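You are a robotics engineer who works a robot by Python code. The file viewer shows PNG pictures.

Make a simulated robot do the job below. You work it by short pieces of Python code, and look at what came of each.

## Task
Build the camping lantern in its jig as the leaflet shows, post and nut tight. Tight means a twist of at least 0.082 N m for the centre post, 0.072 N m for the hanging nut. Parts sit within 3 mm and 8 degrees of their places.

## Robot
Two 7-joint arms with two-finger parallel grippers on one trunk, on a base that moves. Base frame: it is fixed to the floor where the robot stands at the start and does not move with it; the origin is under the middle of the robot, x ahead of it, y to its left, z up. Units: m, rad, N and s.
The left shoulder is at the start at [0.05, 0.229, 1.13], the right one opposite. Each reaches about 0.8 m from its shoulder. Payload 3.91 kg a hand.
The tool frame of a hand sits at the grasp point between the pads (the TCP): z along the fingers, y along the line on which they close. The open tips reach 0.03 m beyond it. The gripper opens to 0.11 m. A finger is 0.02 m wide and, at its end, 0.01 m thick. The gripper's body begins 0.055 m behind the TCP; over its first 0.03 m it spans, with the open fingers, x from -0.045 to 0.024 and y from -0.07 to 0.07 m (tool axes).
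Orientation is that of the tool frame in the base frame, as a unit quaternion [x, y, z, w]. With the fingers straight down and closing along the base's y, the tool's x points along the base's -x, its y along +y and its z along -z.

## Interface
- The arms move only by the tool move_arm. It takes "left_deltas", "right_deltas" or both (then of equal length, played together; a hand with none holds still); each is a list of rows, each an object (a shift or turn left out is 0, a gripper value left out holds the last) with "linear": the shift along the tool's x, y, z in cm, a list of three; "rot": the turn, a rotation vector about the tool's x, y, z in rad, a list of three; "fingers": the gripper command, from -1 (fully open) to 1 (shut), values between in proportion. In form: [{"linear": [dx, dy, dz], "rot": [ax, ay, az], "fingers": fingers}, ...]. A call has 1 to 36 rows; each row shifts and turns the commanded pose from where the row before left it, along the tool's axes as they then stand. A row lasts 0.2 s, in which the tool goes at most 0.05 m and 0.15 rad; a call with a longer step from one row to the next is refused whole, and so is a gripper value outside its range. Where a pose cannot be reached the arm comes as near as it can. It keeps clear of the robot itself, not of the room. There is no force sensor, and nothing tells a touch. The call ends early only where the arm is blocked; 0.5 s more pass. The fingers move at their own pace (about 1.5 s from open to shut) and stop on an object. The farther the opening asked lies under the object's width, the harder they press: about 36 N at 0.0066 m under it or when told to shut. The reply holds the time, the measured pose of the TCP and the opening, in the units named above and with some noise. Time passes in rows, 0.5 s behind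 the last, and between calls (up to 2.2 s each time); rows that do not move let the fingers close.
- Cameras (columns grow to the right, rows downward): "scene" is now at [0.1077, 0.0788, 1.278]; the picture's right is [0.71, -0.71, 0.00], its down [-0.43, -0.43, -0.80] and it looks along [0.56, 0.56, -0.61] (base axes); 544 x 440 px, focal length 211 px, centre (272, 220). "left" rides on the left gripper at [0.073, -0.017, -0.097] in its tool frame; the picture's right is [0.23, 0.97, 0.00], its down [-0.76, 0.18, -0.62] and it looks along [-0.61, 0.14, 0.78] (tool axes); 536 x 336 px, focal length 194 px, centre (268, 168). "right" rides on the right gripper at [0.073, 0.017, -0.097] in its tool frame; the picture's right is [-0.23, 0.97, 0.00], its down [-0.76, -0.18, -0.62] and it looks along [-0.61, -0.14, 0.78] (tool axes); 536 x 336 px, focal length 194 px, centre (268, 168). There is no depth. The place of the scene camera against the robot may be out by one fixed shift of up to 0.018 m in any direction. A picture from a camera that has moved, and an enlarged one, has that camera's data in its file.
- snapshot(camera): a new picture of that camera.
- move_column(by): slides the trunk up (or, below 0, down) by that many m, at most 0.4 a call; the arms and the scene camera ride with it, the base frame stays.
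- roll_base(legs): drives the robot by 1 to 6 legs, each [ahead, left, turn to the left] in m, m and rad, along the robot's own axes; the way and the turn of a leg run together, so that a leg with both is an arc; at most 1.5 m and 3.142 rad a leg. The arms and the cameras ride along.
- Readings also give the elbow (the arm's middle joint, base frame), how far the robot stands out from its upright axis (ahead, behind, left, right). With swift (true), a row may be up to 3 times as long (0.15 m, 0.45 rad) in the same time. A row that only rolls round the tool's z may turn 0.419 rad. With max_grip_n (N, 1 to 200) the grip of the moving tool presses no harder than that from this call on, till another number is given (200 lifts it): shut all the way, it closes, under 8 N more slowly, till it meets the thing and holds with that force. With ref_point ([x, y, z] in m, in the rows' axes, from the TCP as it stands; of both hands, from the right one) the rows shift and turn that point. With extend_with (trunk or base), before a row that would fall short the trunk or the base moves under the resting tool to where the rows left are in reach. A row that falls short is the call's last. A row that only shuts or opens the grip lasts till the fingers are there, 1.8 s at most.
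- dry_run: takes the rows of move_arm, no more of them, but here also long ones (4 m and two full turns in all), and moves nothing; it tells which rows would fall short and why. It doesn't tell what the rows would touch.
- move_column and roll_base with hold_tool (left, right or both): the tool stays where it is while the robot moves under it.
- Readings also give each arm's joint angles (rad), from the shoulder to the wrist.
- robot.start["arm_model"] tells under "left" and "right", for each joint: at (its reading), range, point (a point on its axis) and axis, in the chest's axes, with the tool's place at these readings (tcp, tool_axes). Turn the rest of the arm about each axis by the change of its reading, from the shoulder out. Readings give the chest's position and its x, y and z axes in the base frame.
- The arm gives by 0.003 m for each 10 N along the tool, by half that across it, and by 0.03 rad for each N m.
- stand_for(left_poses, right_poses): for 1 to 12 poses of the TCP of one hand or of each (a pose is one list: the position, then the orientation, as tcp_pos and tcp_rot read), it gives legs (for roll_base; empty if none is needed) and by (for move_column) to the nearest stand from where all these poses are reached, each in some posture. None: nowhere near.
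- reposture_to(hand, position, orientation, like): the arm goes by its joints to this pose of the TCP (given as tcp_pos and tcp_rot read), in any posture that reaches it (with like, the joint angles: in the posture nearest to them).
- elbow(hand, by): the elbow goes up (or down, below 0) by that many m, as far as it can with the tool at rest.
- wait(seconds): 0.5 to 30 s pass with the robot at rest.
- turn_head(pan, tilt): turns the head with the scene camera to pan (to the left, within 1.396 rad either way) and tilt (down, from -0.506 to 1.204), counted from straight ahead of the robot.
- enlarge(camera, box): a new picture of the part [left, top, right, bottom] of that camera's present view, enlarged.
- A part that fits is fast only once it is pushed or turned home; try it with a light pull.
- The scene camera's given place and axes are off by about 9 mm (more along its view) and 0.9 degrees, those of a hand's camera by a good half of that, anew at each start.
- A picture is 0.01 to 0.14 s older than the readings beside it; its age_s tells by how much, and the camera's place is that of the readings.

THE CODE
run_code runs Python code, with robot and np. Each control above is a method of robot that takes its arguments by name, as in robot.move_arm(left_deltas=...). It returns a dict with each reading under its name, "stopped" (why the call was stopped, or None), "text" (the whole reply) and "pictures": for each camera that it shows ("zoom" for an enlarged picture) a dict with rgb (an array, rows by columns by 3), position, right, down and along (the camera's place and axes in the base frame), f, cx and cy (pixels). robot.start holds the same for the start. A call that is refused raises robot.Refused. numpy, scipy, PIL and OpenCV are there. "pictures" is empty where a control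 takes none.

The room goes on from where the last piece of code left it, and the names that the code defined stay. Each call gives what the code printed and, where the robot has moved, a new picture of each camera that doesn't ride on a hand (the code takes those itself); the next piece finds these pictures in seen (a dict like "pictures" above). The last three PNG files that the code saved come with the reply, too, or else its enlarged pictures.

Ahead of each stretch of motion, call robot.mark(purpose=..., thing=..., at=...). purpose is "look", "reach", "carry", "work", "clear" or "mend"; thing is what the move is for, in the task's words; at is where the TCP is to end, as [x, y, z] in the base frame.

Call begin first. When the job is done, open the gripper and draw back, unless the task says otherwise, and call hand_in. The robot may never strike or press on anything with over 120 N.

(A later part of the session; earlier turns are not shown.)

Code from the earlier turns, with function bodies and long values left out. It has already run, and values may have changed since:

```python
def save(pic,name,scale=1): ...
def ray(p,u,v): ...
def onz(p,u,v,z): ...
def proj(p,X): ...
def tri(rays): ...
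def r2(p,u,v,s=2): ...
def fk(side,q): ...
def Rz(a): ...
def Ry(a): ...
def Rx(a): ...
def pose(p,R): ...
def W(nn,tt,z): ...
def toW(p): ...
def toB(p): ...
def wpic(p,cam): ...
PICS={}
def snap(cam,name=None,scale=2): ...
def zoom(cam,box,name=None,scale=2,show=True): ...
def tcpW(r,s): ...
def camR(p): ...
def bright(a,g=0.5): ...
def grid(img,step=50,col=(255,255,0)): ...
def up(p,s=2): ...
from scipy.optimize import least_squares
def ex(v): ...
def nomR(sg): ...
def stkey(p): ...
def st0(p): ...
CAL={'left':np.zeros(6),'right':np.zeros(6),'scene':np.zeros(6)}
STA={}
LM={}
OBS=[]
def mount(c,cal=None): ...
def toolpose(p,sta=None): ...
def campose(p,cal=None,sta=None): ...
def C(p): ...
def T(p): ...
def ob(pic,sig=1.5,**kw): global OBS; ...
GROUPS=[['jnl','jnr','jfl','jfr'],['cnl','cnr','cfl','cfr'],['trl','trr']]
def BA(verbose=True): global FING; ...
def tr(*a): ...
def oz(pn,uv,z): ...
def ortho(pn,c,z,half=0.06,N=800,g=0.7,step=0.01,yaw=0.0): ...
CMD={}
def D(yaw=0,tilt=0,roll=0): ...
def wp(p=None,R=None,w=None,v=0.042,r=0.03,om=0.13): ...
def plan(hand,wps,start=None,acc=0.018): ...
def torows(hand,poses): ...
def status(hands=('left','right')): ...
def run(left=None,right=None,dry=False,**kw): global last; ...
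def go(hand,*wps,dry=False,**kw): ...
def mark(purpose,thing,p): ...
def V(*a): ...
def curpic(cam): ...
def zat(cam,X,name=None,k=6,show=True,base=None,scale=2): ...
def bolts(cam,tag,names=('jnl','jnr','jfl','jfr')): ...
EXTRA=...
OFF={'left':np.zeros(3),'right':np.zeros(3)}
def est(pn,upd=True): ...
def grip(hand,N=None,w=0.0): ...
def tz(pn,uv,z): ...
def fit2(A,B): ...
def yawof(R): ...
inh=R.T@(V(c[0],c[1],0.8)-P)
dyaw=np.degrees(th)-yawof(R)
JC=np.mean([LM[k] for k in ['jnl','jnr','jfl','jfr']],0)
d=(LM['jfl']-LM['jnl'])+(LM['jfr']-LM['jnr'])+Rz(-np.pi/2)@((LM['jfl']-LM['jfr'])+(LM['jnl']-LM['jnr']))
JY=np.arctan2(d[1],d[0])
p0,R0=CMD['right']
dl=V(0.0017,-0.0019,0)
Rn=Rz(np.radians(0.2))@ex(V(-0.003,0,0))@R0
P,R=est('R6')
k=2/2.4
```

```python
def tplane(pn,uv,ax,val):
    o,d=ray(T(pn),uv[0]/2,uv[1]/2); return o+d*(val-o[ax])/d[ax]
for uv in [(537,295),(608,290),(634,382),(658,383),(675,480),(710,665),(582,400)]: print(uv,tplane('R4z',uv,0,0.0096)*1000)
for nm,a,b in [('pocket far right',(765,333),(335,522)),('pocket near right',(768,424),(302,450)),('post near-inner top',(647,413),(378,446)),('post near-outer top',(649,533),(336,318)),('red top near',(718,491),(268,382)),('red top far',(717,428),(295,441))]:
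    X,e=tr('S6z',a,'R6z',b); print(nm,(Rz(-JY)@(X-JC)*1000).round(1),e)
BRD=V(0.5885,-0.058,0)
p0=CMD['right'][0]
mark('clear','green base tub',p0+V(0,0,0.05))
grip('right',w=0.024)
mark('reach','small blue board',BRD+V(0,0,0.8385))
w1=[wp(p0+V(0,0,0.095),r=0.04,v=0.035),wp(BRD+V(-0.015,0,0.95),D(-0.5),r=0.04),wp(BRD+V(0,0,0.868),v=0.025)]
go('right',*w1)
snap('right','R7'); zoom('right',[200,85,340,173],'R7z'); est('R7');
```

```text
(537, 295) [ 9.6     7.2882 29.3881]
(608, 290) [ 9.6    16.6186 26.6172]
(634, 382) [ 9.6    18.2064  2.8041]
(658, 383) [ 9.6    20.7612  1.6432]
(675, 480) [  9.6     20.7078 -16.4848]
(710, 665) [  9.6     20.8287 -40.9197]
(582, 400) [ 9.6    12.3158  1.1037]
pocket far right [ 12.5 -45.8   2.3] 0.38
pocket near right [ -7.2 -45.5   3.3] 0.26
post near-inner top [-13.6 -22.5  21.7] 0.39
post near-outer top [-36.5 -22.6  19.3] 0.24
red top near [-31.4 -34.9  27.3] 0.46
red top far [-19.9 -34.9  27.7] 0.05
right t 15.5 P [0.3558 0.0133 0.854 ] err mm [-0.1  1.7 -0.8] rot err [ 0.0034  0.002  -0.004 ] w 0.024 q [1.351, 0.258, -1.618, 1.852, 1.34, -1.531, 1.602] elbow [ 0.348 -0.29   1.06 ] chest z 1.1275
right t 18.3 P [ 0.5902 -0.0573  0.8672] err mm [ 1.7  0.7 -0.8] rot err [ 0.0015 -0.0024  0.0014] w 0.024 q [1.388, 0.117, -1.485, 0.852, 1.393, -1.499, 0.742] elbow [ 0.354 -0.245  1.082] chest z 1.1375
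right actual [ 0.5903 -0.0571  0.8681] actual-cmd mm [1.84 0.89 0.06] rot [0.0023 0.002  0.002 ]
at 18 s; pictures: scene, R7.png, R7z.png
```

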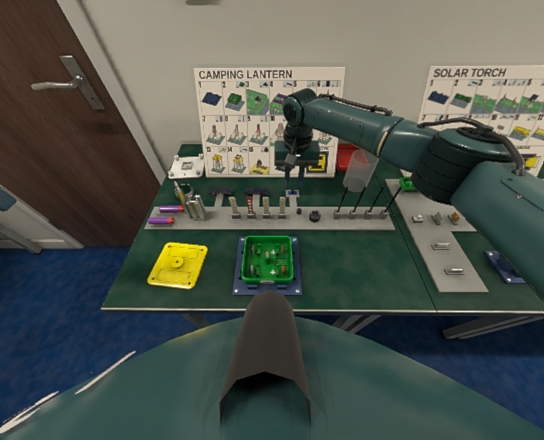

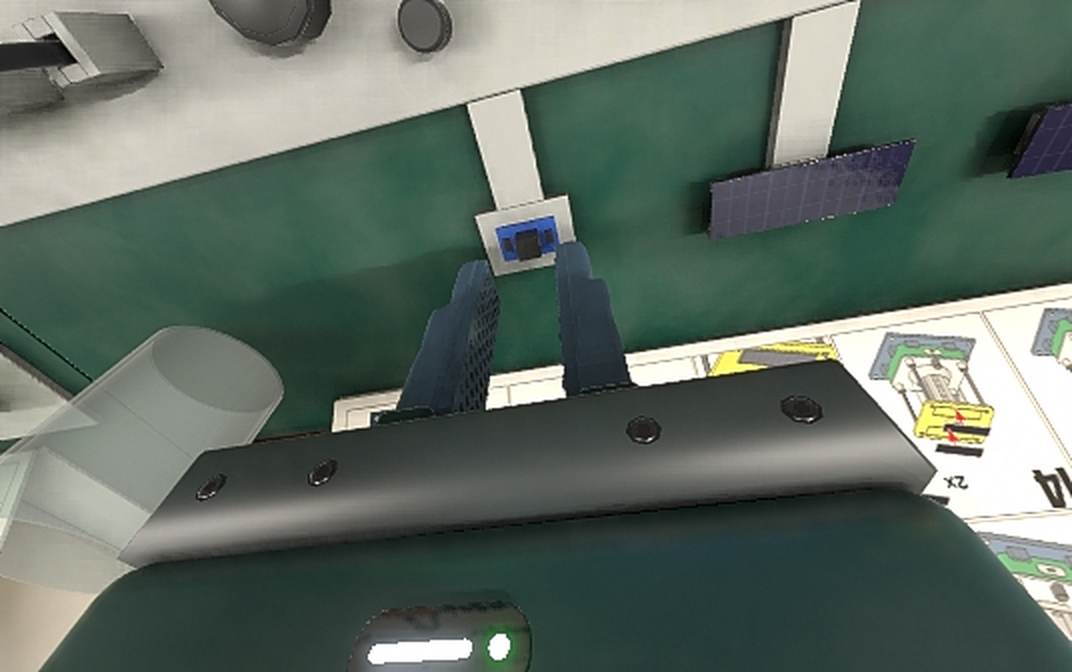

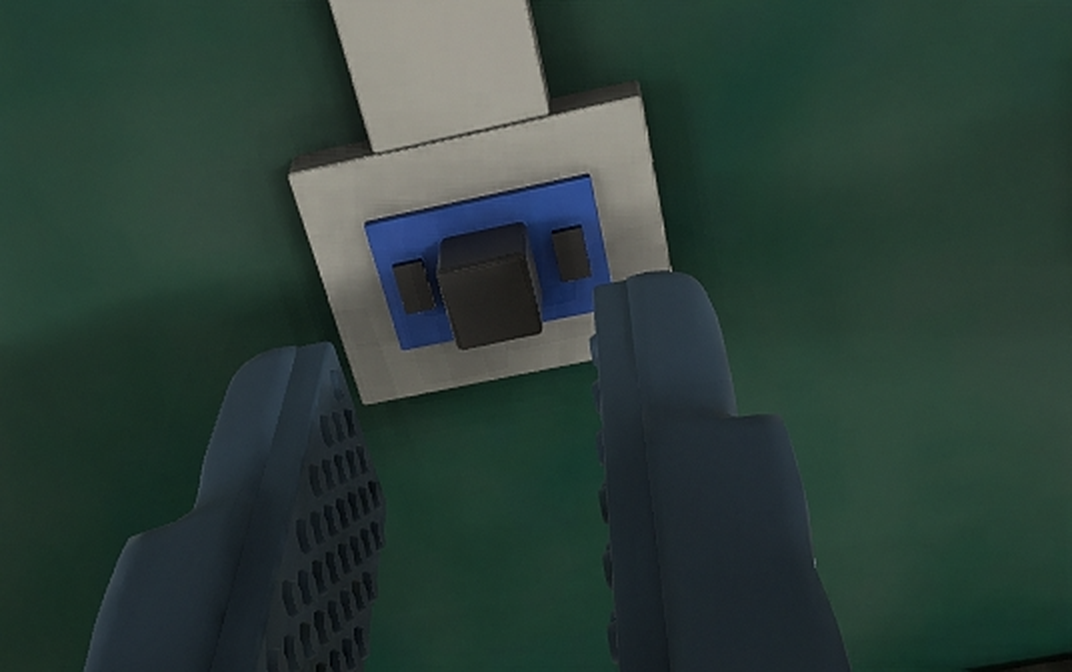

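```python
bolts('scene','S7')
zoom('scene',[224,228,314,301],'S7jig')
zoom('scene',[235,165,325,238],'S7b')
zoom('right',[340,50,536,130],'R7p')
```

```text
scene bolts {'jnl': [-0.26, -0.28, 5612], 'jnr': [-0.37, -0.28, 5432], 'jfl': [-0.28, -0.28, 5451], 'jfr': [-0.32, -0.24, 5413]}
at 18 s; pictures: S7jig.png, S7b.png, R7p.png
```

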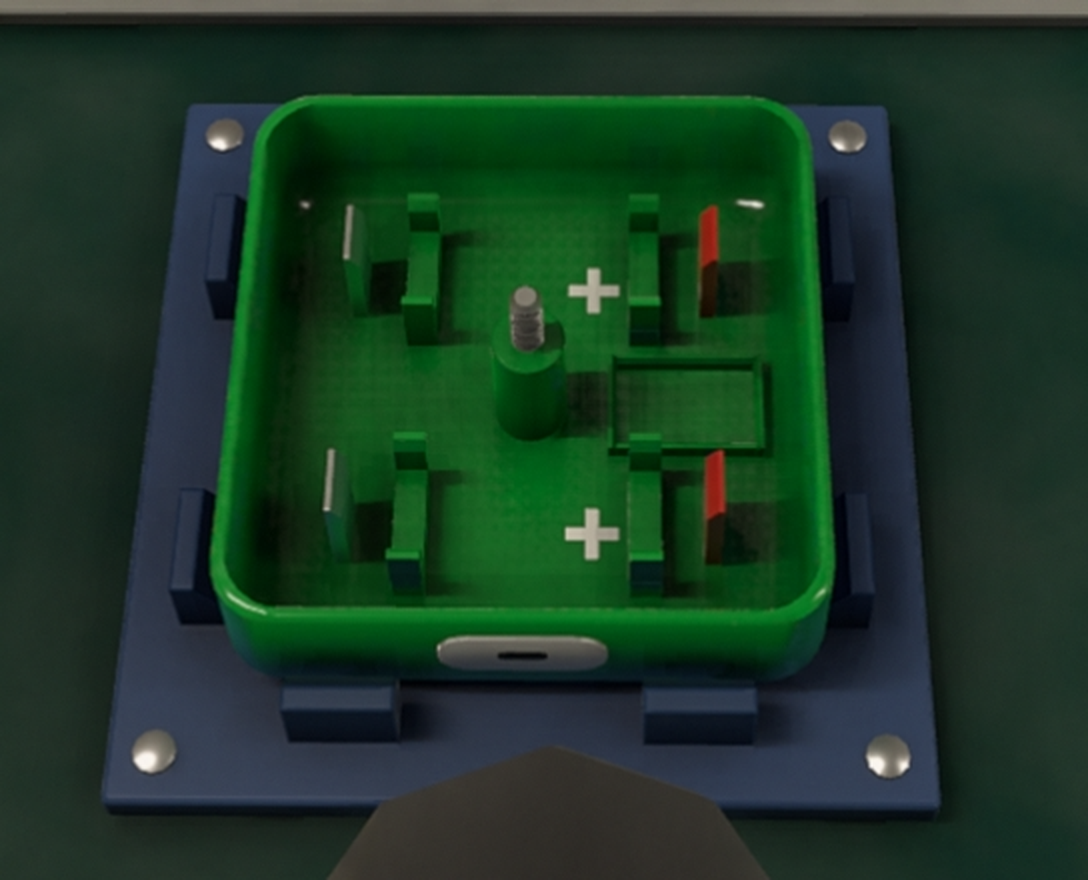

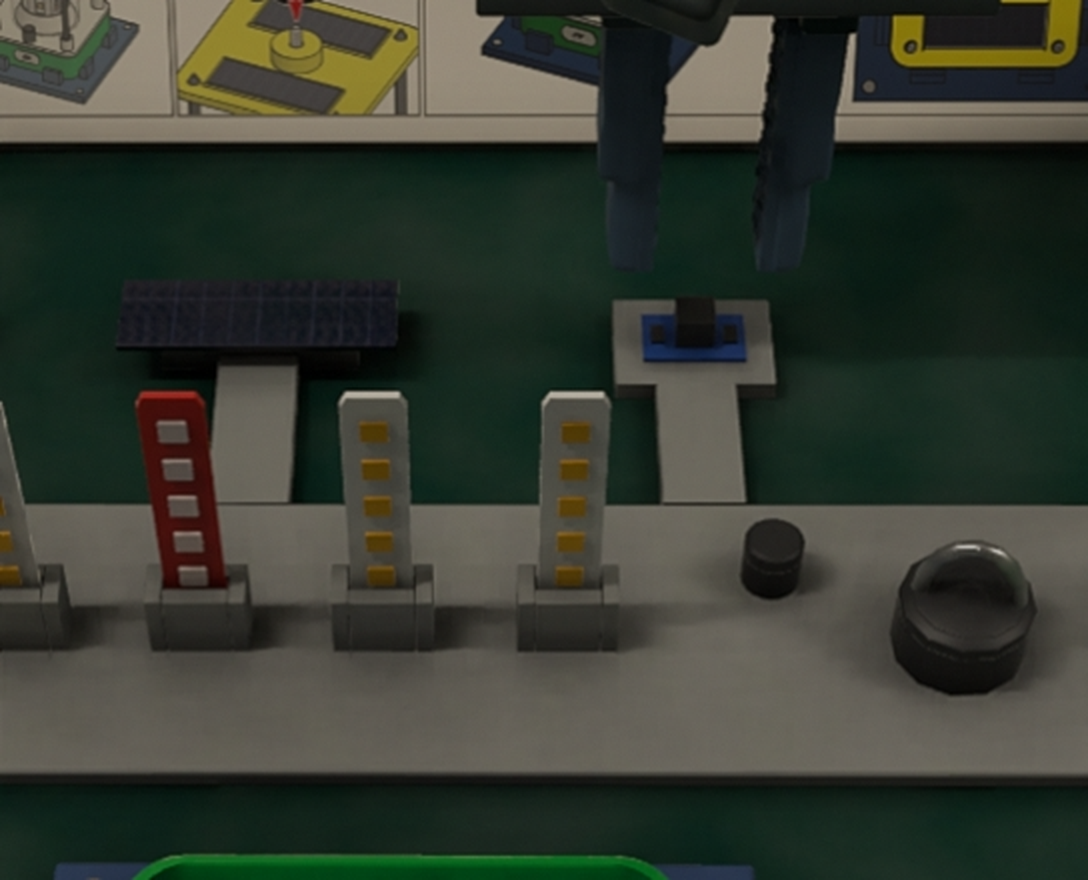

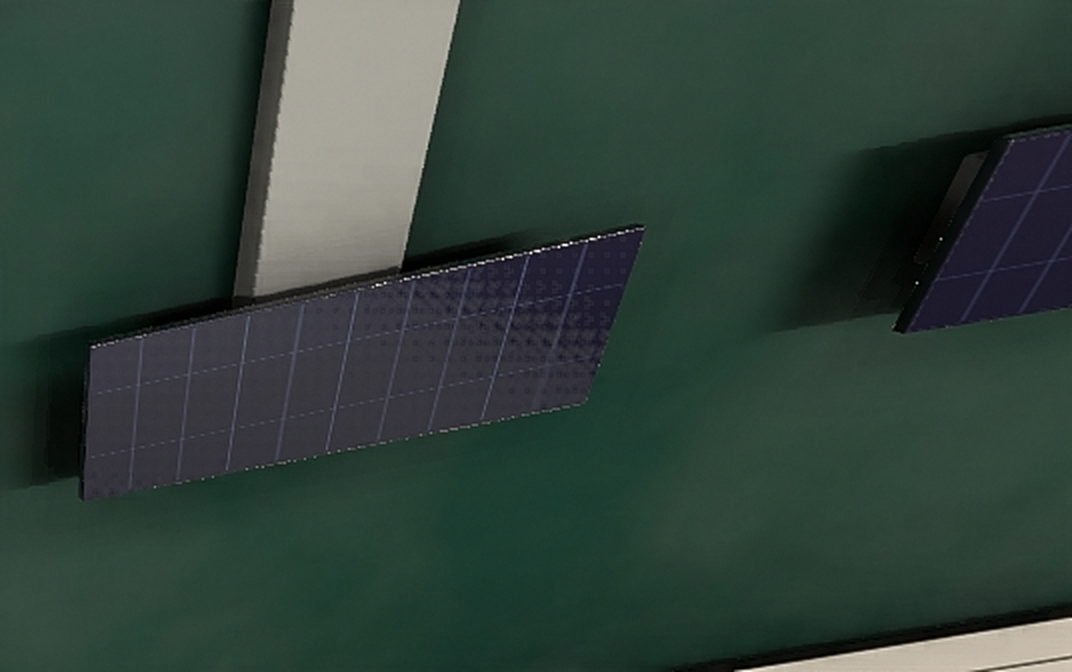

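```python
ob('S7b',1.5,bsnl=(613.5,384),bsnr=(776,385),bsfr=(770,300),bsfl=(612.5,299.5),bnl=(643.5,360),bnr=(746.5,360),bfr=(743.5,315),p1nl=(117,347),p1nr=(398,347),p1fl=(124,281),p1fr=(399,281),knob=(774,540),led4=(575.5,432),led3=(374,432),led2=(172.5,432))
ob('R7z',2,bsnl=(641,97),bsnr=(289.5,176),bsfr=(364,404),bnl=(590,176),bnr=(365.5,225),bfr=(402,350))
ob('R7p',2,p1nl=(645,228),p1nr=(91,347),p1fl=(585,403),p1fr=(85,499))
ob('R7',1.5,knob=(420,24))
k=2/2.4
ob('S2b',1.5,bsnl=(795*k,513*k),bsnr=(972*k,513*k),bsfr=(966*k,420*k),bsfl=(793*k,420*k),knob=(970.5*k,682*k),led4=(753*k,560*k),led3=(532*k,560*k),led2=(312*k,559*k),led1=(92*k,559*k))
ob('s1',2,knob=(209,360),led4=(102,256),led3=(17,240),bsnr=(263,322),bsfr=(279,291),bsfl=(207,279))
ob('L1a',2,led1=(315,552),led2=(201,534),led3=(91,510),bsnl=(190,560),bsfl=(207,605))
ob('S7jig',plus7=(591.5,533.5),plusf7=(593.5,290.5),stud7=(525,296),usb7=(522.5,655.5))
GROUPS+=[['bsnl','bsnr','bsfr','bsfl'],['bnl','bnr','bfr'],['p1nl','p1nr','p1fl','p1fr'],['led1','led2','led3','led4']]
EXTRA+=[lambda L:[(L[a][2]-L[b][2]-(L['jnl'][2]-0.8))/0.0003 for a,b in [('plus7','plusn'),('plusf7','plusn'),('stud7','stud'),('usb7','usb')]]]
BA(); est('R7')
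for k in ['bsnl','bsnr','bsfr','bsfl','bnl','bnr','bfr','p1nl','p1nr','p1fl','p1fr','knob','led1','led2','led3','led4','plus7','plusf7','stud7','usb7','jnl']: print(k,LM[k])
print('block',tr('S7b',(695.5,308),'R7z',(491,300)), [oz('R7z',uv,0.8158) for uv in [(441,270),(528,252),(543,333),(459,349)]])
```

```text
rms 0.39075542501148636 fing [-0.6  0.2  0.7  0.8  0.1  0.8  0.3 -2.4  0.4 -0.5  0.1 -0.2 -0.1 -0.3 -0.7  1.4  1.3 -0.7 -2.1  1.1] 0.009633394326518442
left [ 0.0015  0.0025  0.0024  0.0037 -0.0012  0.0016]
right [-0.0042  0.0031 -0.0003  0.006  -0.002  -0.0103]
scene [ 0.0029 -0.0045  0.0025 -0.0056 -0.009   0.0073]
('left', 0.0) [-0.0004  0.0008 -0.      0.0003  0.0004  0.0004]
('left', 5.5) [-0.0002 -0.0001  0.0004 -0.0005 -0.0003  0.0002]
('right', 5.5) [ 0.0001 -0.0002  0.      0.      0.0002 -0.0006]
('right', 7.9) [-0.0002 -0.0001  0.0002 -0.      0.0001  0.0003]
('right', 9.2) [ 0.0003  0.0009  0.0003  0.0002 -0.0001  0.0002]
('right', 13.7) [ 0.0008 -0.0002 -0.      0.0002 -0.0001 -0.0003]
('right', 14.9) [-0.0002 -0.0001 -0.0002  0.0001  0.     -0.0001]
('right', 18.3) [-0.0008 -0.0008 -0.0004 -0.0003 -0.      0.    ]
('scene', 0.0) [-0.0001 -0.0014 -0.0005 -0.0011  0.0009 -0.0013]
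('scene', 5.5) [ 0.      0.0002  0.0001  0.0001 -0.0003  0.0002]
('scene', 7.9) [ 0.0001  0.0001  0.0001  0.0001 -0.0002  0.0001]
('scene', 9.2) [ 0.0001  0.0002  0.0001  0.0001 -0.0002  0.0001]
('scene', 13.7) [ 0.0001  0.0003  0.      0.0001 -0.0002  0.0002]
('scene', 14.9) [ 0.0001  0.0002 -0.0001  0.0001 -0.0001  0.0001]
('scene', 18.3) [ 0.0001  0.      0.0001  0.0004 -0.0001  0.0002]
right actual [ 0.5895 -0.0579  0.8676] actual-cmd mm [ 1.    0.12 -0.36] rot [0.002 0.002 0.002]
bsnl [ 0.5751 -0.0376  0.8035]
bsnr [ 0.5747 -0.0776  0.8035]
bsfr [ 0.6045 -0.0781  0.8035]
bsfl [ 0.6051 -0.0381  0.8035]
bnl [ 0.5816 -0.0448  0.8054]
bnr [ 0.5814 -0.0706  0.8054]
bfr [ 0.5973 -0.0709  0.8054]
p1nl [0.5809 0.0865 0.8123]
p1nr [0.5802 0.0169 0.8123]
p1fl [0.6044 0.0864 0.8122]
p1fr [0.6035 0.017  0.8123]
knob [ 0.5109 -0.0711  0.8179]
led1 [0.4931 0.1024 0.8749]
led2 [0.4926 0.0604 0.8749]
led3 [0.4922 0.0186 0.8749]
led4 [ 0.4918 -0.0233  0.8749]
plus7 [0.3304 0.0015 0.8115]
plusf7 [0.3822 0.0011 0.8115]
stud7 [0.3567 0.0132 0.8548]
usb7 [0.301  0.0136 0.8259]
jnl [0.2906 0.0803 0.8075]
block (array([ 0.5883, -0.0575,  0.8167]), 0.01) [array([ 0.5842, -0.062 ,  0.8158]), array([ 0.5843, -0.0524,  0.8158]), array([ 0.5938, -0.053 ,  0.8158]), array([ 0.5937, -0.0625,  0.8158])]
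at 18 s; pictures: none, as the robot has not moved
```

```python
BRD=V(0.5894,-0.0577,0)
go('right',wp(BRD+V(0,0,0.8387)-OFF['right'],D(-0.7),w=0.018,v=0.012))
grip('right',15)
snap('right','R8'); zoom('right',[210,95,330,170],'R8z'); est('R8',False)
TC=V(0.3564,0.0132,0)
save(ortho('S7jig',TC+V(0,-0.03,0),0.8145,0.03,840,yaw=JY,step=0.005),'a.png')
```

```text
right t 19.7 P [ 0.5899 -0.0572  0.8386] err mm [ 1.5  0.7 -0.5] rot err [ 0.0015 -0.0024  0.0049] w 0.0177 q [1.344, 0.098, -1.478, 0.813, 1.36, -1.466, 0.724] elbow [ 0.353 -0.238  1.064] chest z 1.1325
right t 20.7 P [ 0.59   -0.0572  0.8387] err mm [ 1.6  0.6 -0.4] rot err [ 0.0015 -0.0024  0.0049] w 0.0093 q [1.344, 0.098, -1.478, 0.813, 1.36, -1.466, 0.724] elbow [ 0.353 -0.238  1.064] chest z 1.1325
right actual [ 0.5897 -0.0563  0.8384] actual-cmd mm [ 1.35  1.51 -0.63] rot [ 0.0031 -0.0002  0.0047]
at 21 s; pictures: scene, R8.png, R8z.png, a.png
```

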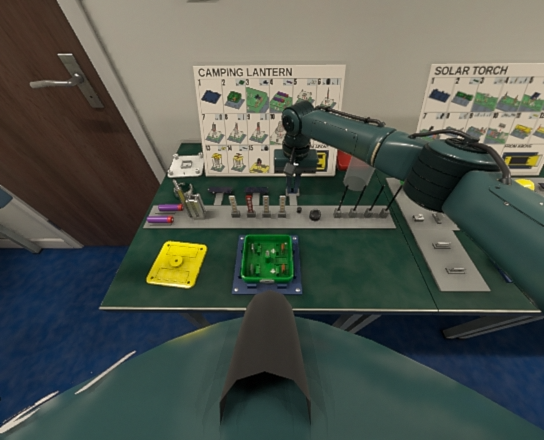

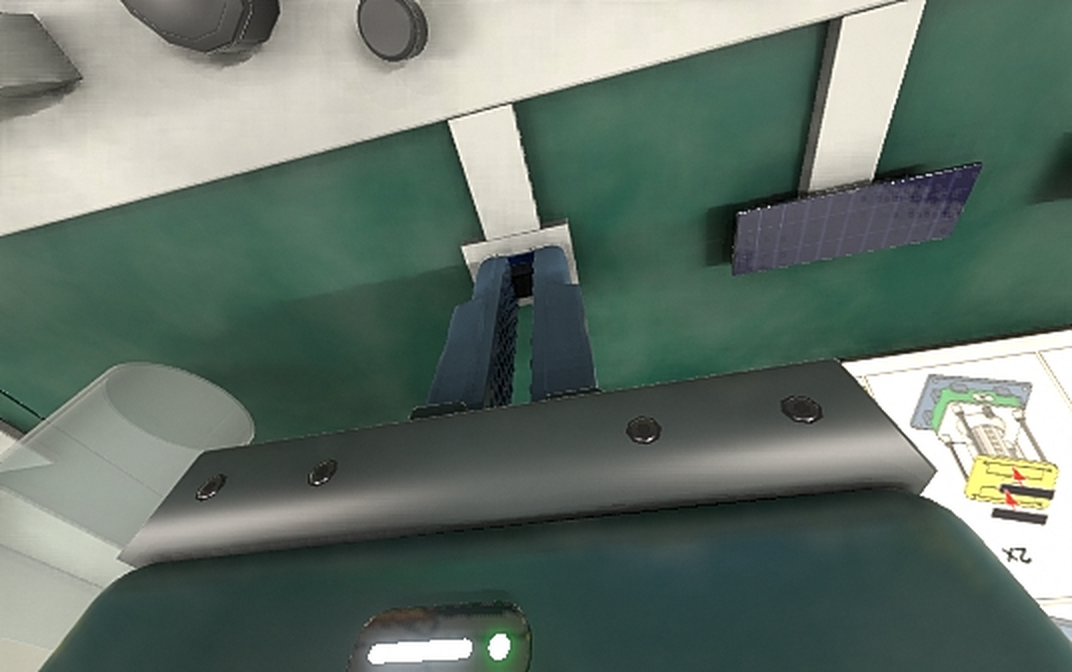

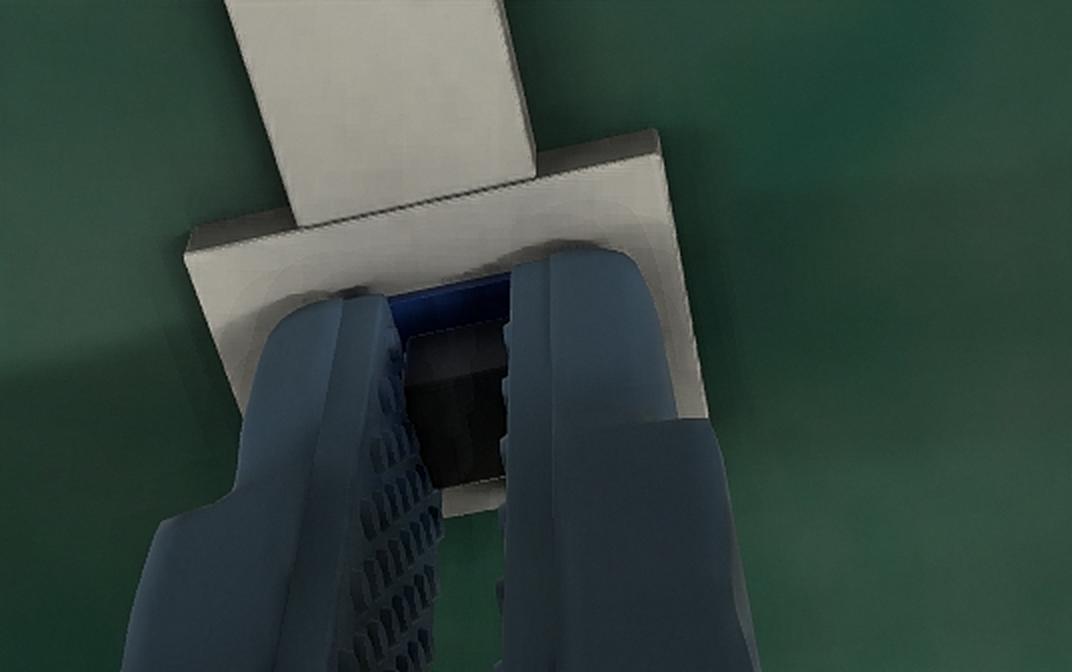

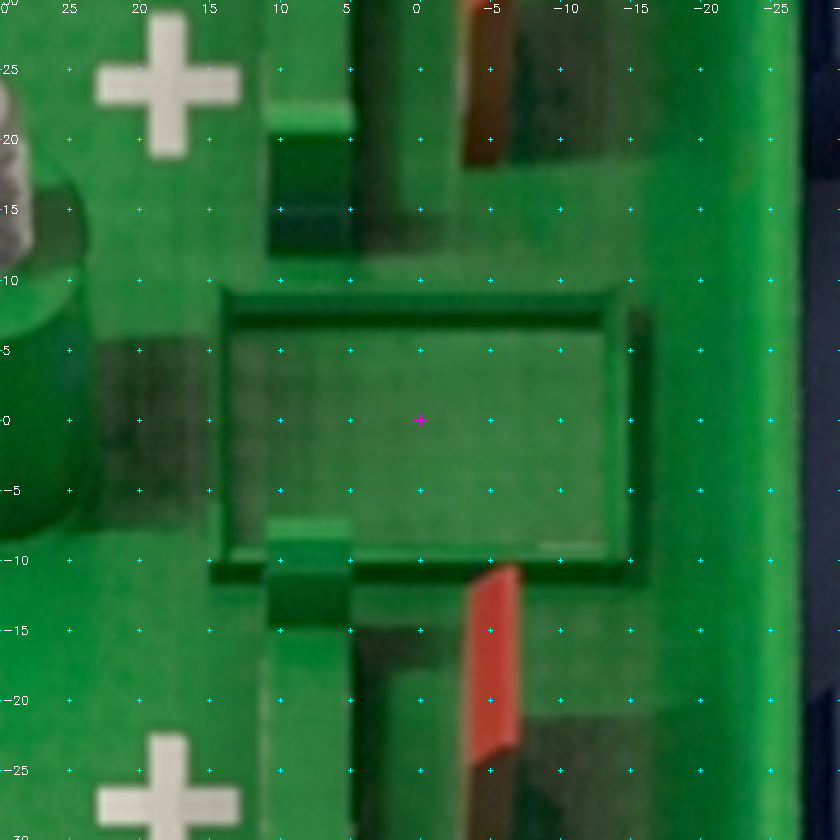

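```python
def pnp(pn,verbose=True):
    "station pose from known landmarks, calibration frozen"
    p=PICS[pn];key=stkey(p);os_=[o for o in OBS if stkey(PICS[o[0]])==key and o[1] in LM]
    def res(d):
        e=[]
        Pc,Rc=campose(p,sta=d)
        for o in os_:
            q=PICS[o[0]];X=Rc.T@(LM[o[1]]-Pc); sg=np.hypot(o[4],0.00015*q['f']/X[2])
            e+=[(q['cx']+q['f']*X[0]/X[2]-o[2])/sg,(q['cy']+q['f']*X[1]/X[2]-o[3])/sg]
        return np.concatenate([e,d[:3]/0.0008,d[3:]/0.0012])
    s=least_squares(res,np.zeros(6),x_scale=0.001); STA[key]=s.x
    if verbose: print('pnp',key,len(os_),'pts',s.x,'max res',np.abs(s.fun[:-6]).max().round(1) if os_ else None)
ob('R8z',2,bsnl=(660,153),bsnr=(185,255)); ob('R8',1.5,knob=(386,27),p1nl=(981,164),p1nr=(737,213),p1fr=(735,274),p1fl=(951,237))
pnp('R8'); P,R=est('R8',False)
a,b=oz('R8z',(388,299),0.8054),oz('R8z',(511,274),0.8054); print(a,b)
inh=R.T@(V(0.5894,P[1],0.8035)-P); print(inh)
POCK=V(0.3561,-0.0168,0.8108)
Rt=D(np.degrees(JY)-0.1); tgt=POCK-Rt@inh
mark('carry','small blue board',tgt)
p0=CMD['right'][0]; OFF['right']=V(-0.0004,0.002,0.0)
go('right',wp(V(p0[0],p0[1],0.95),r=0.05,v=0.04),wp(V(0.37,tgt[1],0.945),Rt,r=0.05),wp(tgt+V(0,0,0.028)-OFF['right'],v=0.025))
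snap('right','R9'); bolts('right','R9'); bolts('scene','S9')
zoom('right',[190,60,370,175],'R9z');zoom('scene',[224,228,314,301],'S9z');
```

```text
pnp ('right', 20.7) 7 pts [-0.0007  0.0001  0.0005 -0.0002  0.0001 -0.0001] max res 1.2
right actual [ 0.5891 -0.0562  0.8389] actual-cmd mm [ 0.7   1.63 -0.12] rot [ 0.0029 -0.0001  0.0046]
[ 0.5814 -0.0619  0.8054] [ 0.5815 -0.0514  0.8054]
[-0.0003 -0.0001  0.0354]
right t 23.5 P [ 0.3551 -0.0201  0.8747] err mm [-1.1 -1.4  0.5] rot err [ 0.0015 -0.0024  0.0007] w 0.0093 q [1.307, 0.363, -1.524, 1.944, 1.325, -1.614, 1.578] elbow [ 0.34  -0.319  1.06 ] chest z 1.1327
right bolts {'jnr': [-0.77, -0.11, 4884]}
scene bolts {'jnl': [-0.25, -0.24, 5500], 'jnr': [-0.33, -0.23, 5445], 'jfl': [-0.34, -0.32, 5471]}
at 24 s; pictures: scene, R9.png, R9z.png, S9z.png
```

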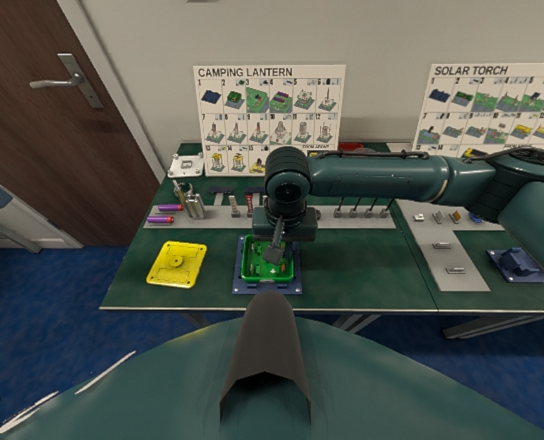

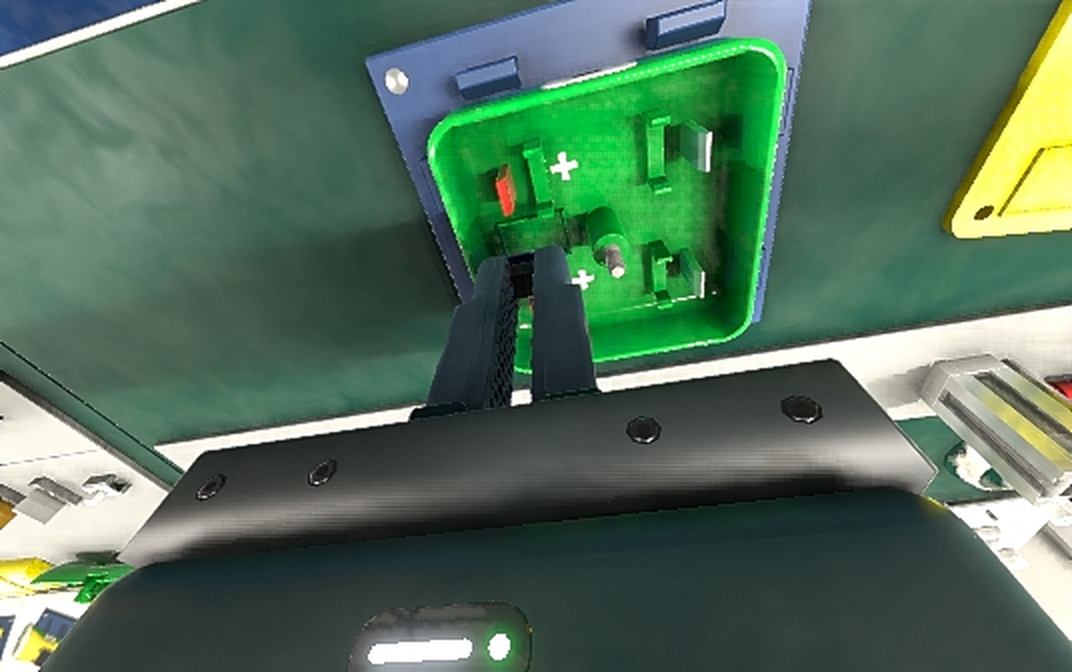

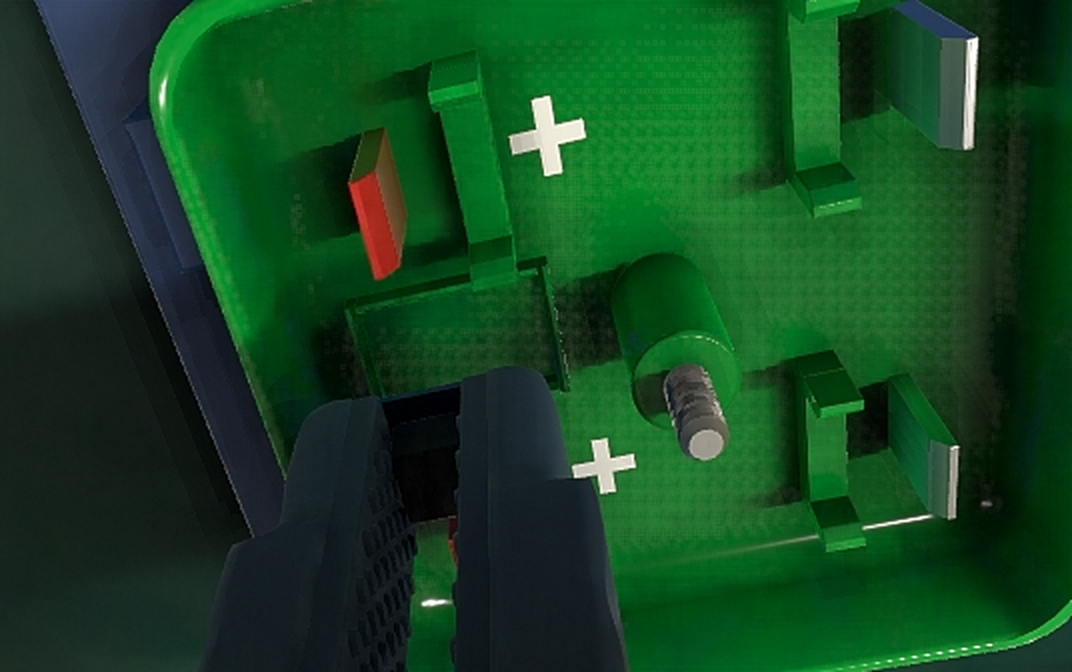

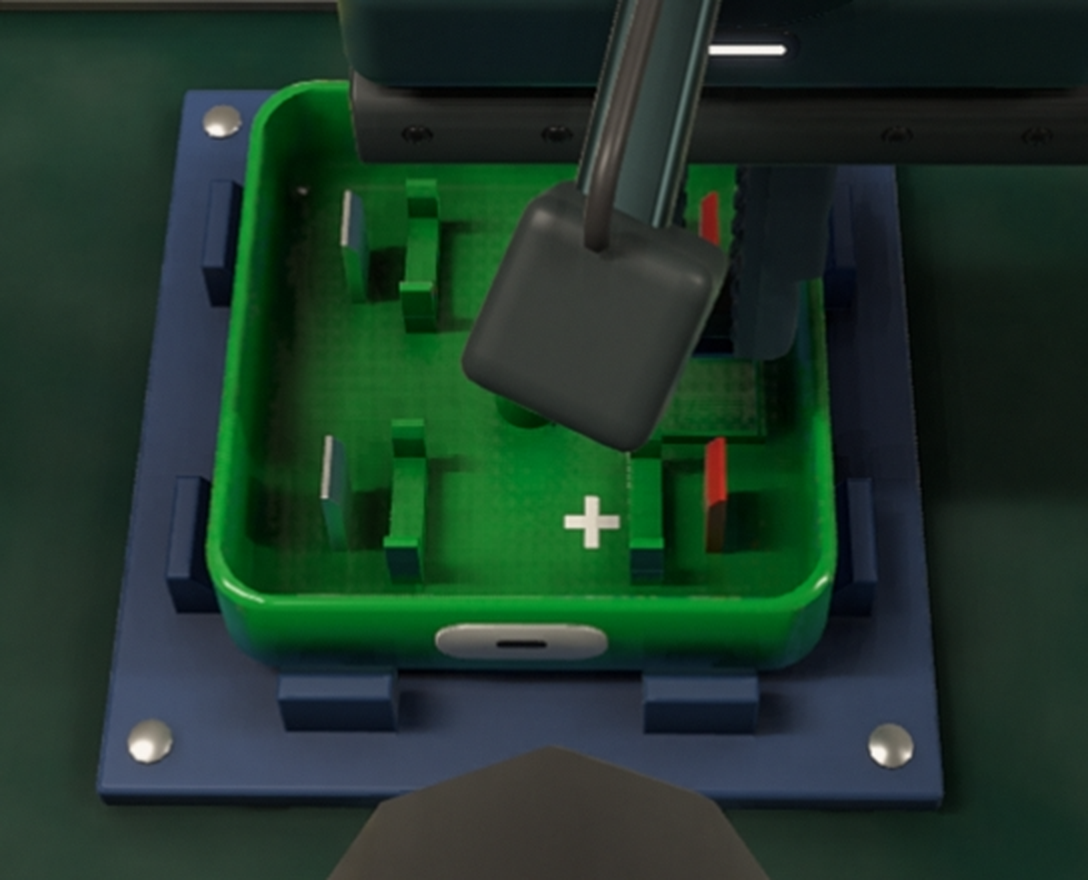

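```python
ob('R9z',2,plus7=(547,136),plusf7=(603.5,465.5),stud7=(706,444)); ob('S9z',plus7=(591.5,522),usb7=(521.5,644)); ob('R9',1.5,cfr=(984,212.5))
BA(False); P,R=est('R9')
TC=0.5*(LM['plus7']+LM['plusf7'])+V(0,0.0119,0); print('TC',TC,LM['stud7'],LM['plus7'],LM['plusf7'])
def tubf(X): return (Rz(-JY)@(X-V(TC[0],TC[1],0))*1000).round(1)
print('board',tubf(P+R@inh),yawof(R))
for nm,a,b in [('pocket near left outer',(609,451),(544,260)),('pocket far left',(611,357),(569,389)),('L near cradle inner post top far-left',(394,433),(862,207)),('L far cradle inner post top',(403,301),(864,402)),('L far cradle outer post top',(408,195),(866,543)),('spring near top near',(326,512),(977,37)),('spring near top far',(330,450),(973,147)),('R near outer post top',(662,551),(436,108))]:
    X,e=tr('S7jig',a,'R9z',b); print(nm,tubf(X),e)
```

```text
right actual [ 0.3559 -0.0191  0.8756] actual-cmd mm [-0.28 -0.45  1.33] rot [ 0.001  -0.0014  0.0035]
TC [0.3562 0.0131 0.8113] [0.3565 0.0132 0.8546] [0.3303 0.0014 0.8113] [0.3822 0.001  0.8113]
board [  0.3 -32.4 840.1] -0.37134893097508836
pocket near left outer [-10.5 -15.2 814.5] 0.1
pocket far left [ 16.8 -15.4 800.7] 0.0
L near cradle inner post top far-left [-13.7  24.9 828.3] 0.1
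L far cradle inner post top [ 12.7  24.4 830.5] 0.09
L far cradle outer post top [ 37.   24.7 829.6] 0.02
spring near top near [-32.1  35.7 834.2] 0.2
spring near top far [-20.5  35.7 835. ] 0.09
R near outer post top [-35.9 -24.7 826.1] 0.17
at 24 s; pictures: none, as the robot has not moved
```

```python
p0,R0=CMD['right']; dl=V(-0.0003,0.0024,0)
go('right',wp(p0+dl+V(0,0,-0.008),v=0.01,r=0.004),wp(p0+dl+V(0,0,-0.0235),v=0.008))
snap('right','R10'); bolts('right','R10')
zoom('right',[190,60,370,175],'R10z');zoom('scene',[224,228,314,301],'S10z');
```

```text
right t 24.4 P [ 0.3543 -0.0178  0.8504] err mm [-1.6 -1.5 -0.3] rot err [0.0004 0.002  0.0026] w 0.0093 q [1.267, 0.354, -1.559, 1.92, 1.272, -1.58, 1.571] elbow [ 0.332 -0.321  1.043] chest z 1.1327
right bolts {'jnr': [0.76, 0.41, 4902]}
at 24 s; pictures: scene, R10.png, R10z.png, S10z.png
```

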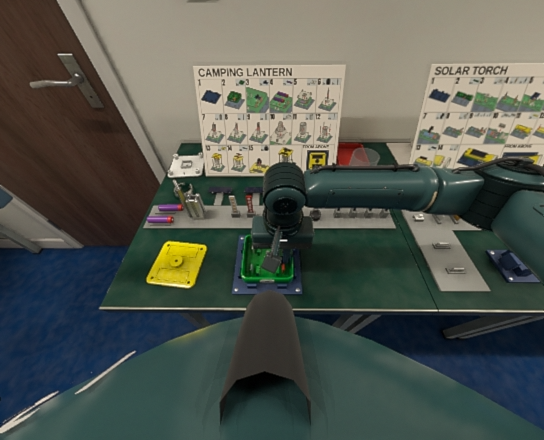

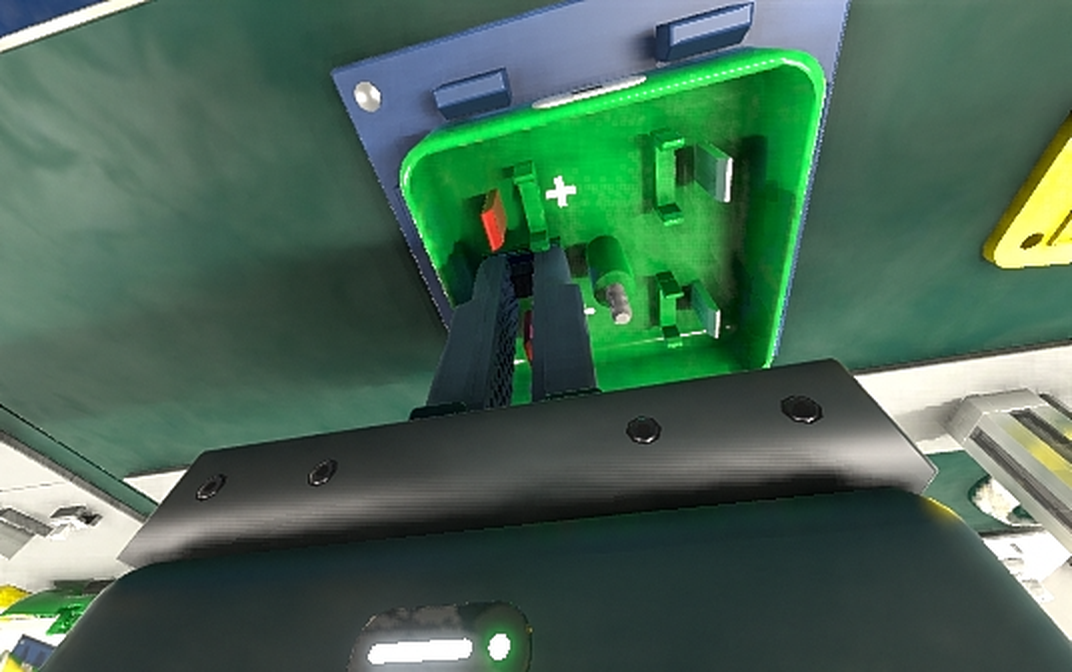

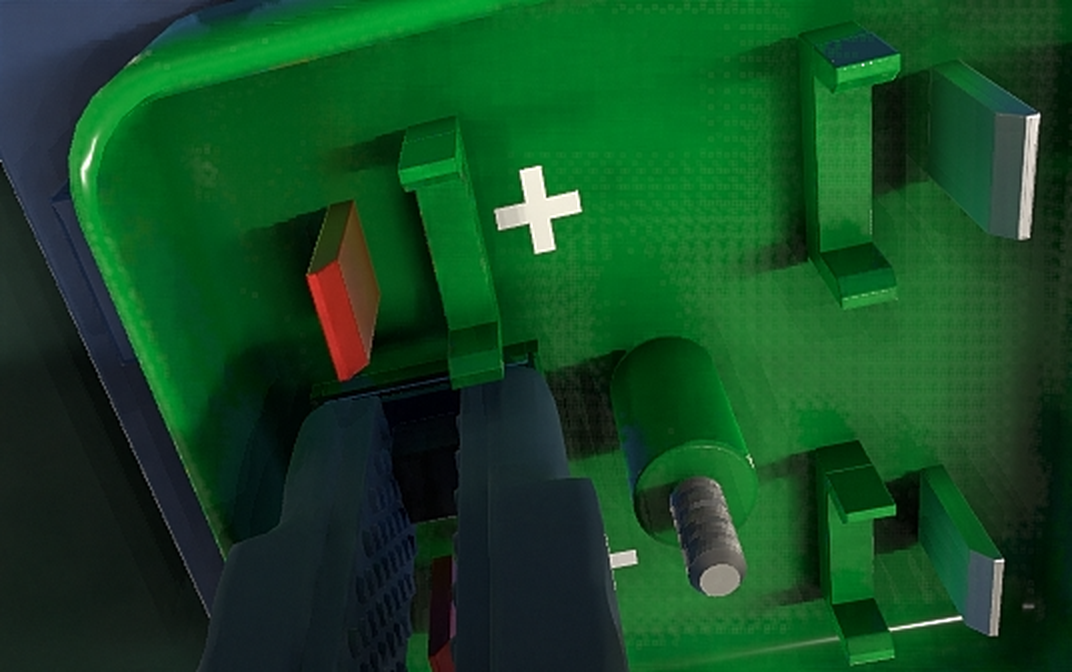

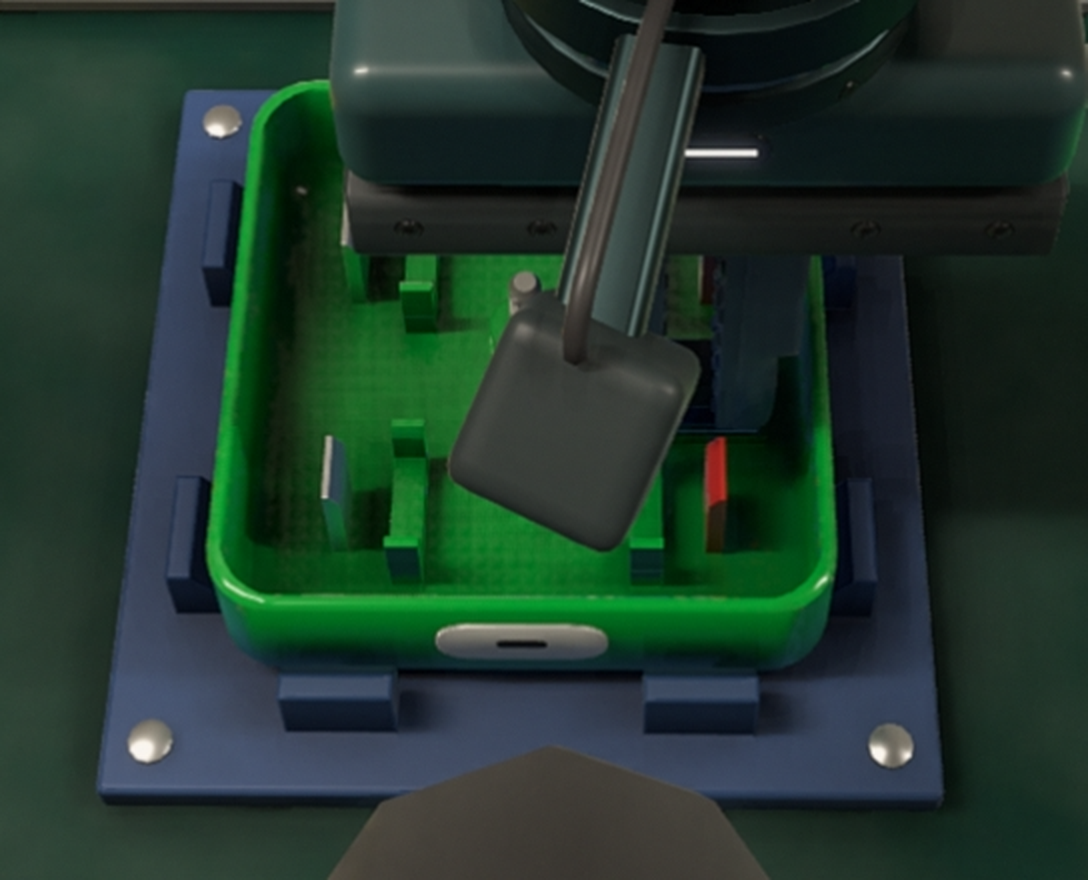

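```python
ob('R10z',2,plus7=(538.5,209.5),stud7=(719.5,579.5)); pnp('R10'); P,R=est('R10'); print('board',tubf(P+R@inh),yawof(R))
print([tz('R10z',uv,0.0335) for uv in [(385,401),(458,386)]])
for nm,a,b in [('cradle floor near L (far right end)',((428,470)),(820,258)),('L inner post top',(394,433),(897,294)),('L outer post top',(388,552),(900,73))]:
    X,e=tr('S7jig',a,'R10z',b); print(nm,tubf(X),e)
for nm,a,b in [('floor-inner post',(793,180),(820,258)),('floor-inner post L',(840,163),(872,243)),('inner post top L',(862,207),(897,296)),('inner post top R',(815,218),(843,308)),('spring top',(977,37),(1040,112)),('spring chamfer low',(945,38),(1003,116)),('far inner post',(864,402),(895,507)),('red top',(349,184),(307,275)),('red cham',(375,171),(338,257))]:
    X,e=tr('R9z',a,'R10z',b); print(nm,tubf(X),e)
```

```text
pnp ('right', 24.4) 3 pts [-0.0007 -0.0003  0.0002 -0.0001  0.0001 -0.    ] max res 0.2
right actual [ 0.3548 -0.0165  0.8508] actual-cmd mm [-1.1  -0.23  0.01] rot [0.0004 0.0014 0.003 ]
board [ -0.9 -29.8 815.3] -0.3996929536158831
[array([ 0.0073, -0.0053,  0.0335]), array([0.0073, 0.0041, 0.0335])]
cradle floor near L (far right end) [-15.2  19.2 816.4] 0.32
L inner post top [-13.9  24.8 828.3] 0.11
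L outer post top [-36.6  24.9 827.5] 0.32
floor-inner post [-14.   19.6 814.4] 0.17
floor-inner post L [-16.3  24.7 818.7] 0.01
inner post top L [-12.6  25.5 825.7] 0.05
inner post top R [-12.6  19.6 825.9] 0.04
spring top [-32.1  35.7 834.8] 0.03
spring chamfer low [-33.6  31.2 838. ] 0.02
far inner post [ 14.6  25.2 826.9] 0.09
red top [-31.5 -36.1 832.9] 0.01
red cham [-30.9 -33.4 827.8] 0.03
at 24 s; pictures: none, as the robot has not moved
```

```python
p0,R0=CMD['right']; dl=V(0.0007,-0.0001,0)
go('right',wp(p0+dl+V(0,0,-0.001),v=0.002,r=0.0005),wp(p0+dl+V(0,0,-0.007),v=0.002))
snap('right','R11'); bolts('right','R11')
zoom('right',[190,60,370,175],'R11z');
```

```text
right t 25.4 P [ 0.3573 -0.0164  0.8457] err mm [ 0.7 -0.   2. ] rot err [0.0024 0.0015 0.0026] w 0.0093 q [1.285, 0.353, -1.58, 1.913, 1.283, -1.559, 1.571] elbow [ 0.335 -0.32   1.047] chest z 1.1287
right bolts {'jnr': [1.0, 0.44, 4901]}
at 25 s; pictures: scene, R11.png, R11z.png
```

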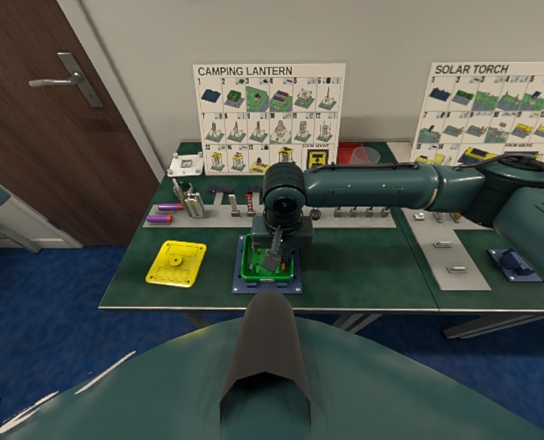

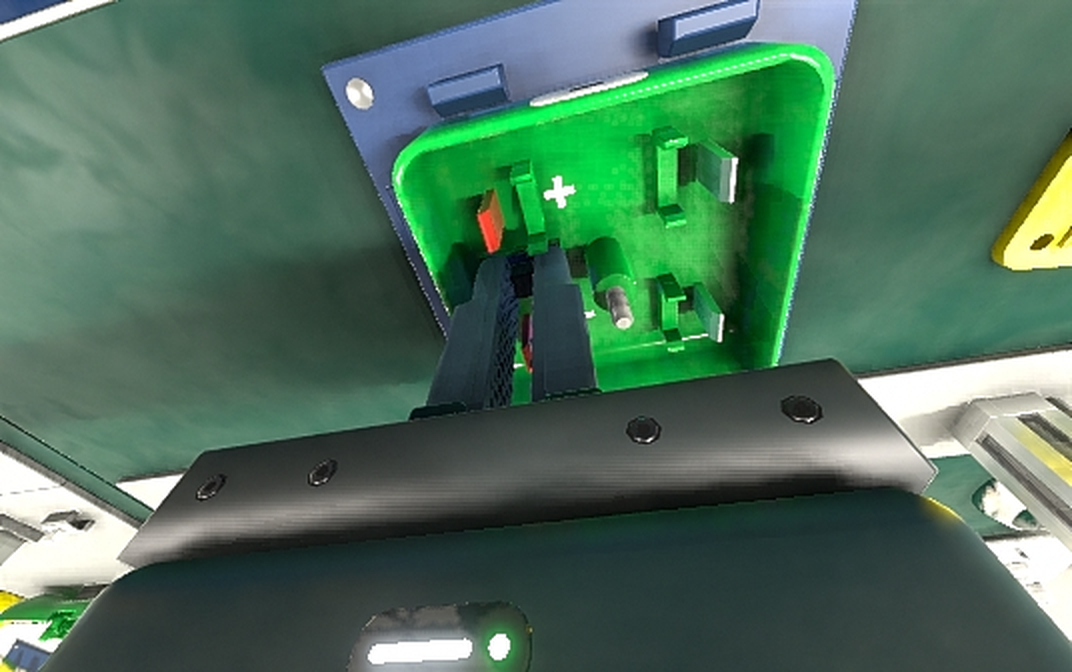

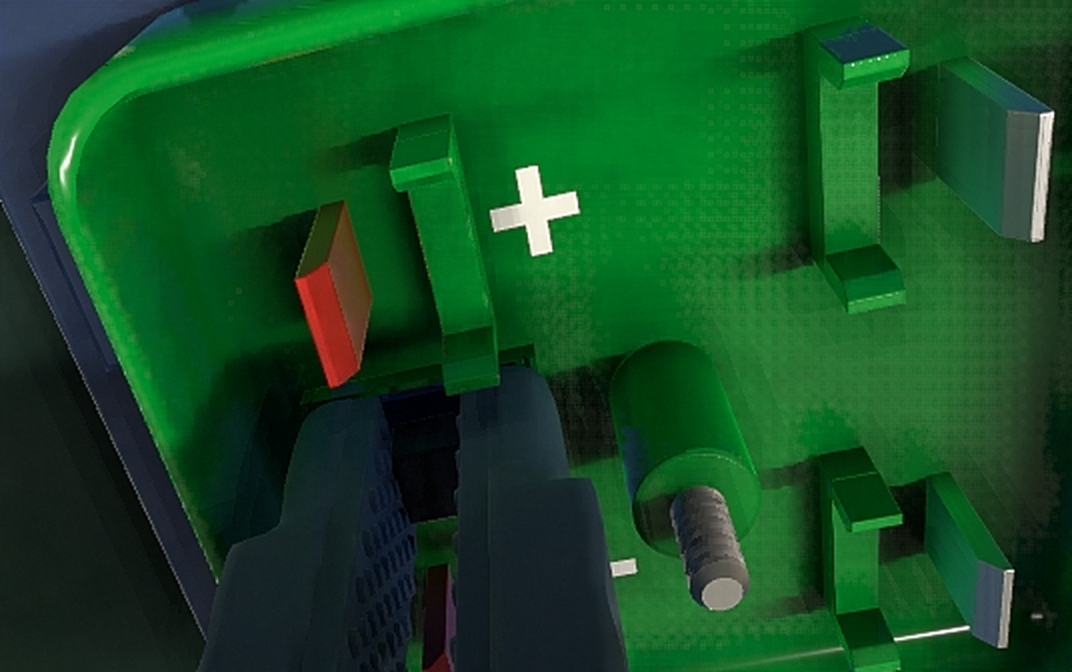

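```python
ob('R11z',2,plus7=(535,210.5),stud7=(721,594)); pnp('R11'); P,R=est('R11'); print('board',tubf(P+R@inh),yawof(R))
k=2/2.4
def s24(u,v): return (u*k,v*k)
print('near cell +',tr('S2a',s24(486,941),'s0',(490,355),'l0',(893,363)))
print('far cell +',tr('S2a',s24(622,785),'l0',(851,413)))
print('post tip',tr('S2a',s24(505,420),'l0',(929,548)))
print('post foot',oz('S2a',s24(730,900),0.8035))
print('tower top near right',tr('S2a',s24(813,703),'s0',(611,267)),'foot nr',oz('S2a',s24(908,941),0.8035),'foot nl',oz('S2a',s24(779,941),0.8035))
for nm,uv in dict(nl=(156,940),nr=(495,941),fl=(304,788),fr=(630,786)).items(): print(nm,oz('S2a',s24(*uv),0.8125))
print('deck sockets',[tr('S2a',s24(*a),'s0',b) for a,b in [((452,297),(592,177)),((808,277),(720,195)),((527,88),(656,125))]])
print('deck pin',tr('S2a',s24(635,315),'s0',(654,197)))
print('leaflet bl',oz('S2a',s24(928,358),0.803))
print('ring top',oz('S2a',s24(622,530),0.82))
```

```text
pnp ('right', 25.4) 3 pts [-0.001  -0.0004  0.0001 -0.0001  0.0001 -0.    ] max res 0.3
right actual [ 0.3561 -0.0161  0.8467] actual-cmd mm [-0.46  0.26  2.92] rot [-0.0005  0.0022  0.0029]
board [  0.4 -29.4 811.2] -0.40163856443953705
near cell + (array([0.478 , 0.2715, 0.8134]), 1.2)
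far cell + (array([0.5088, 0.2479, 0.8253]), 1.1)
post tip (array([0.5006, 0.2293, 0.9308]), 0.65)
post foot [0.4966 0.2285 0.8035]
tower top near right (array([0.4808, 0.1863, 0.8789]), 1.1) foot nr [0.4854 0.1888 0.8035] foot nl [0.4856 0.2157 0.8035]
nl [0.4796 0.339  0.8125]
nr [0.4788 0.2694 0.8125]
fl [0.5207 0.3225 0.8125]
fr [0.5207 0.2528 0.8125]
deck sockets [(array([0.6792, 0.3375, 0.8159]), 0.15), (array([0.6861, 0.2511, 0.8154]), 0.46), (array([0.7692, 0.3462, 0.813 ]), 0.88)]
deck pin (array([0.6793, 0.2943, 0.8098]), 0.21)
leaflet bl [0.6704 0.2211 0.803 ]
ring top [0.5914 0.2706 0.82  ]
at 25 s; pictures: none, as the robot has not moved
```

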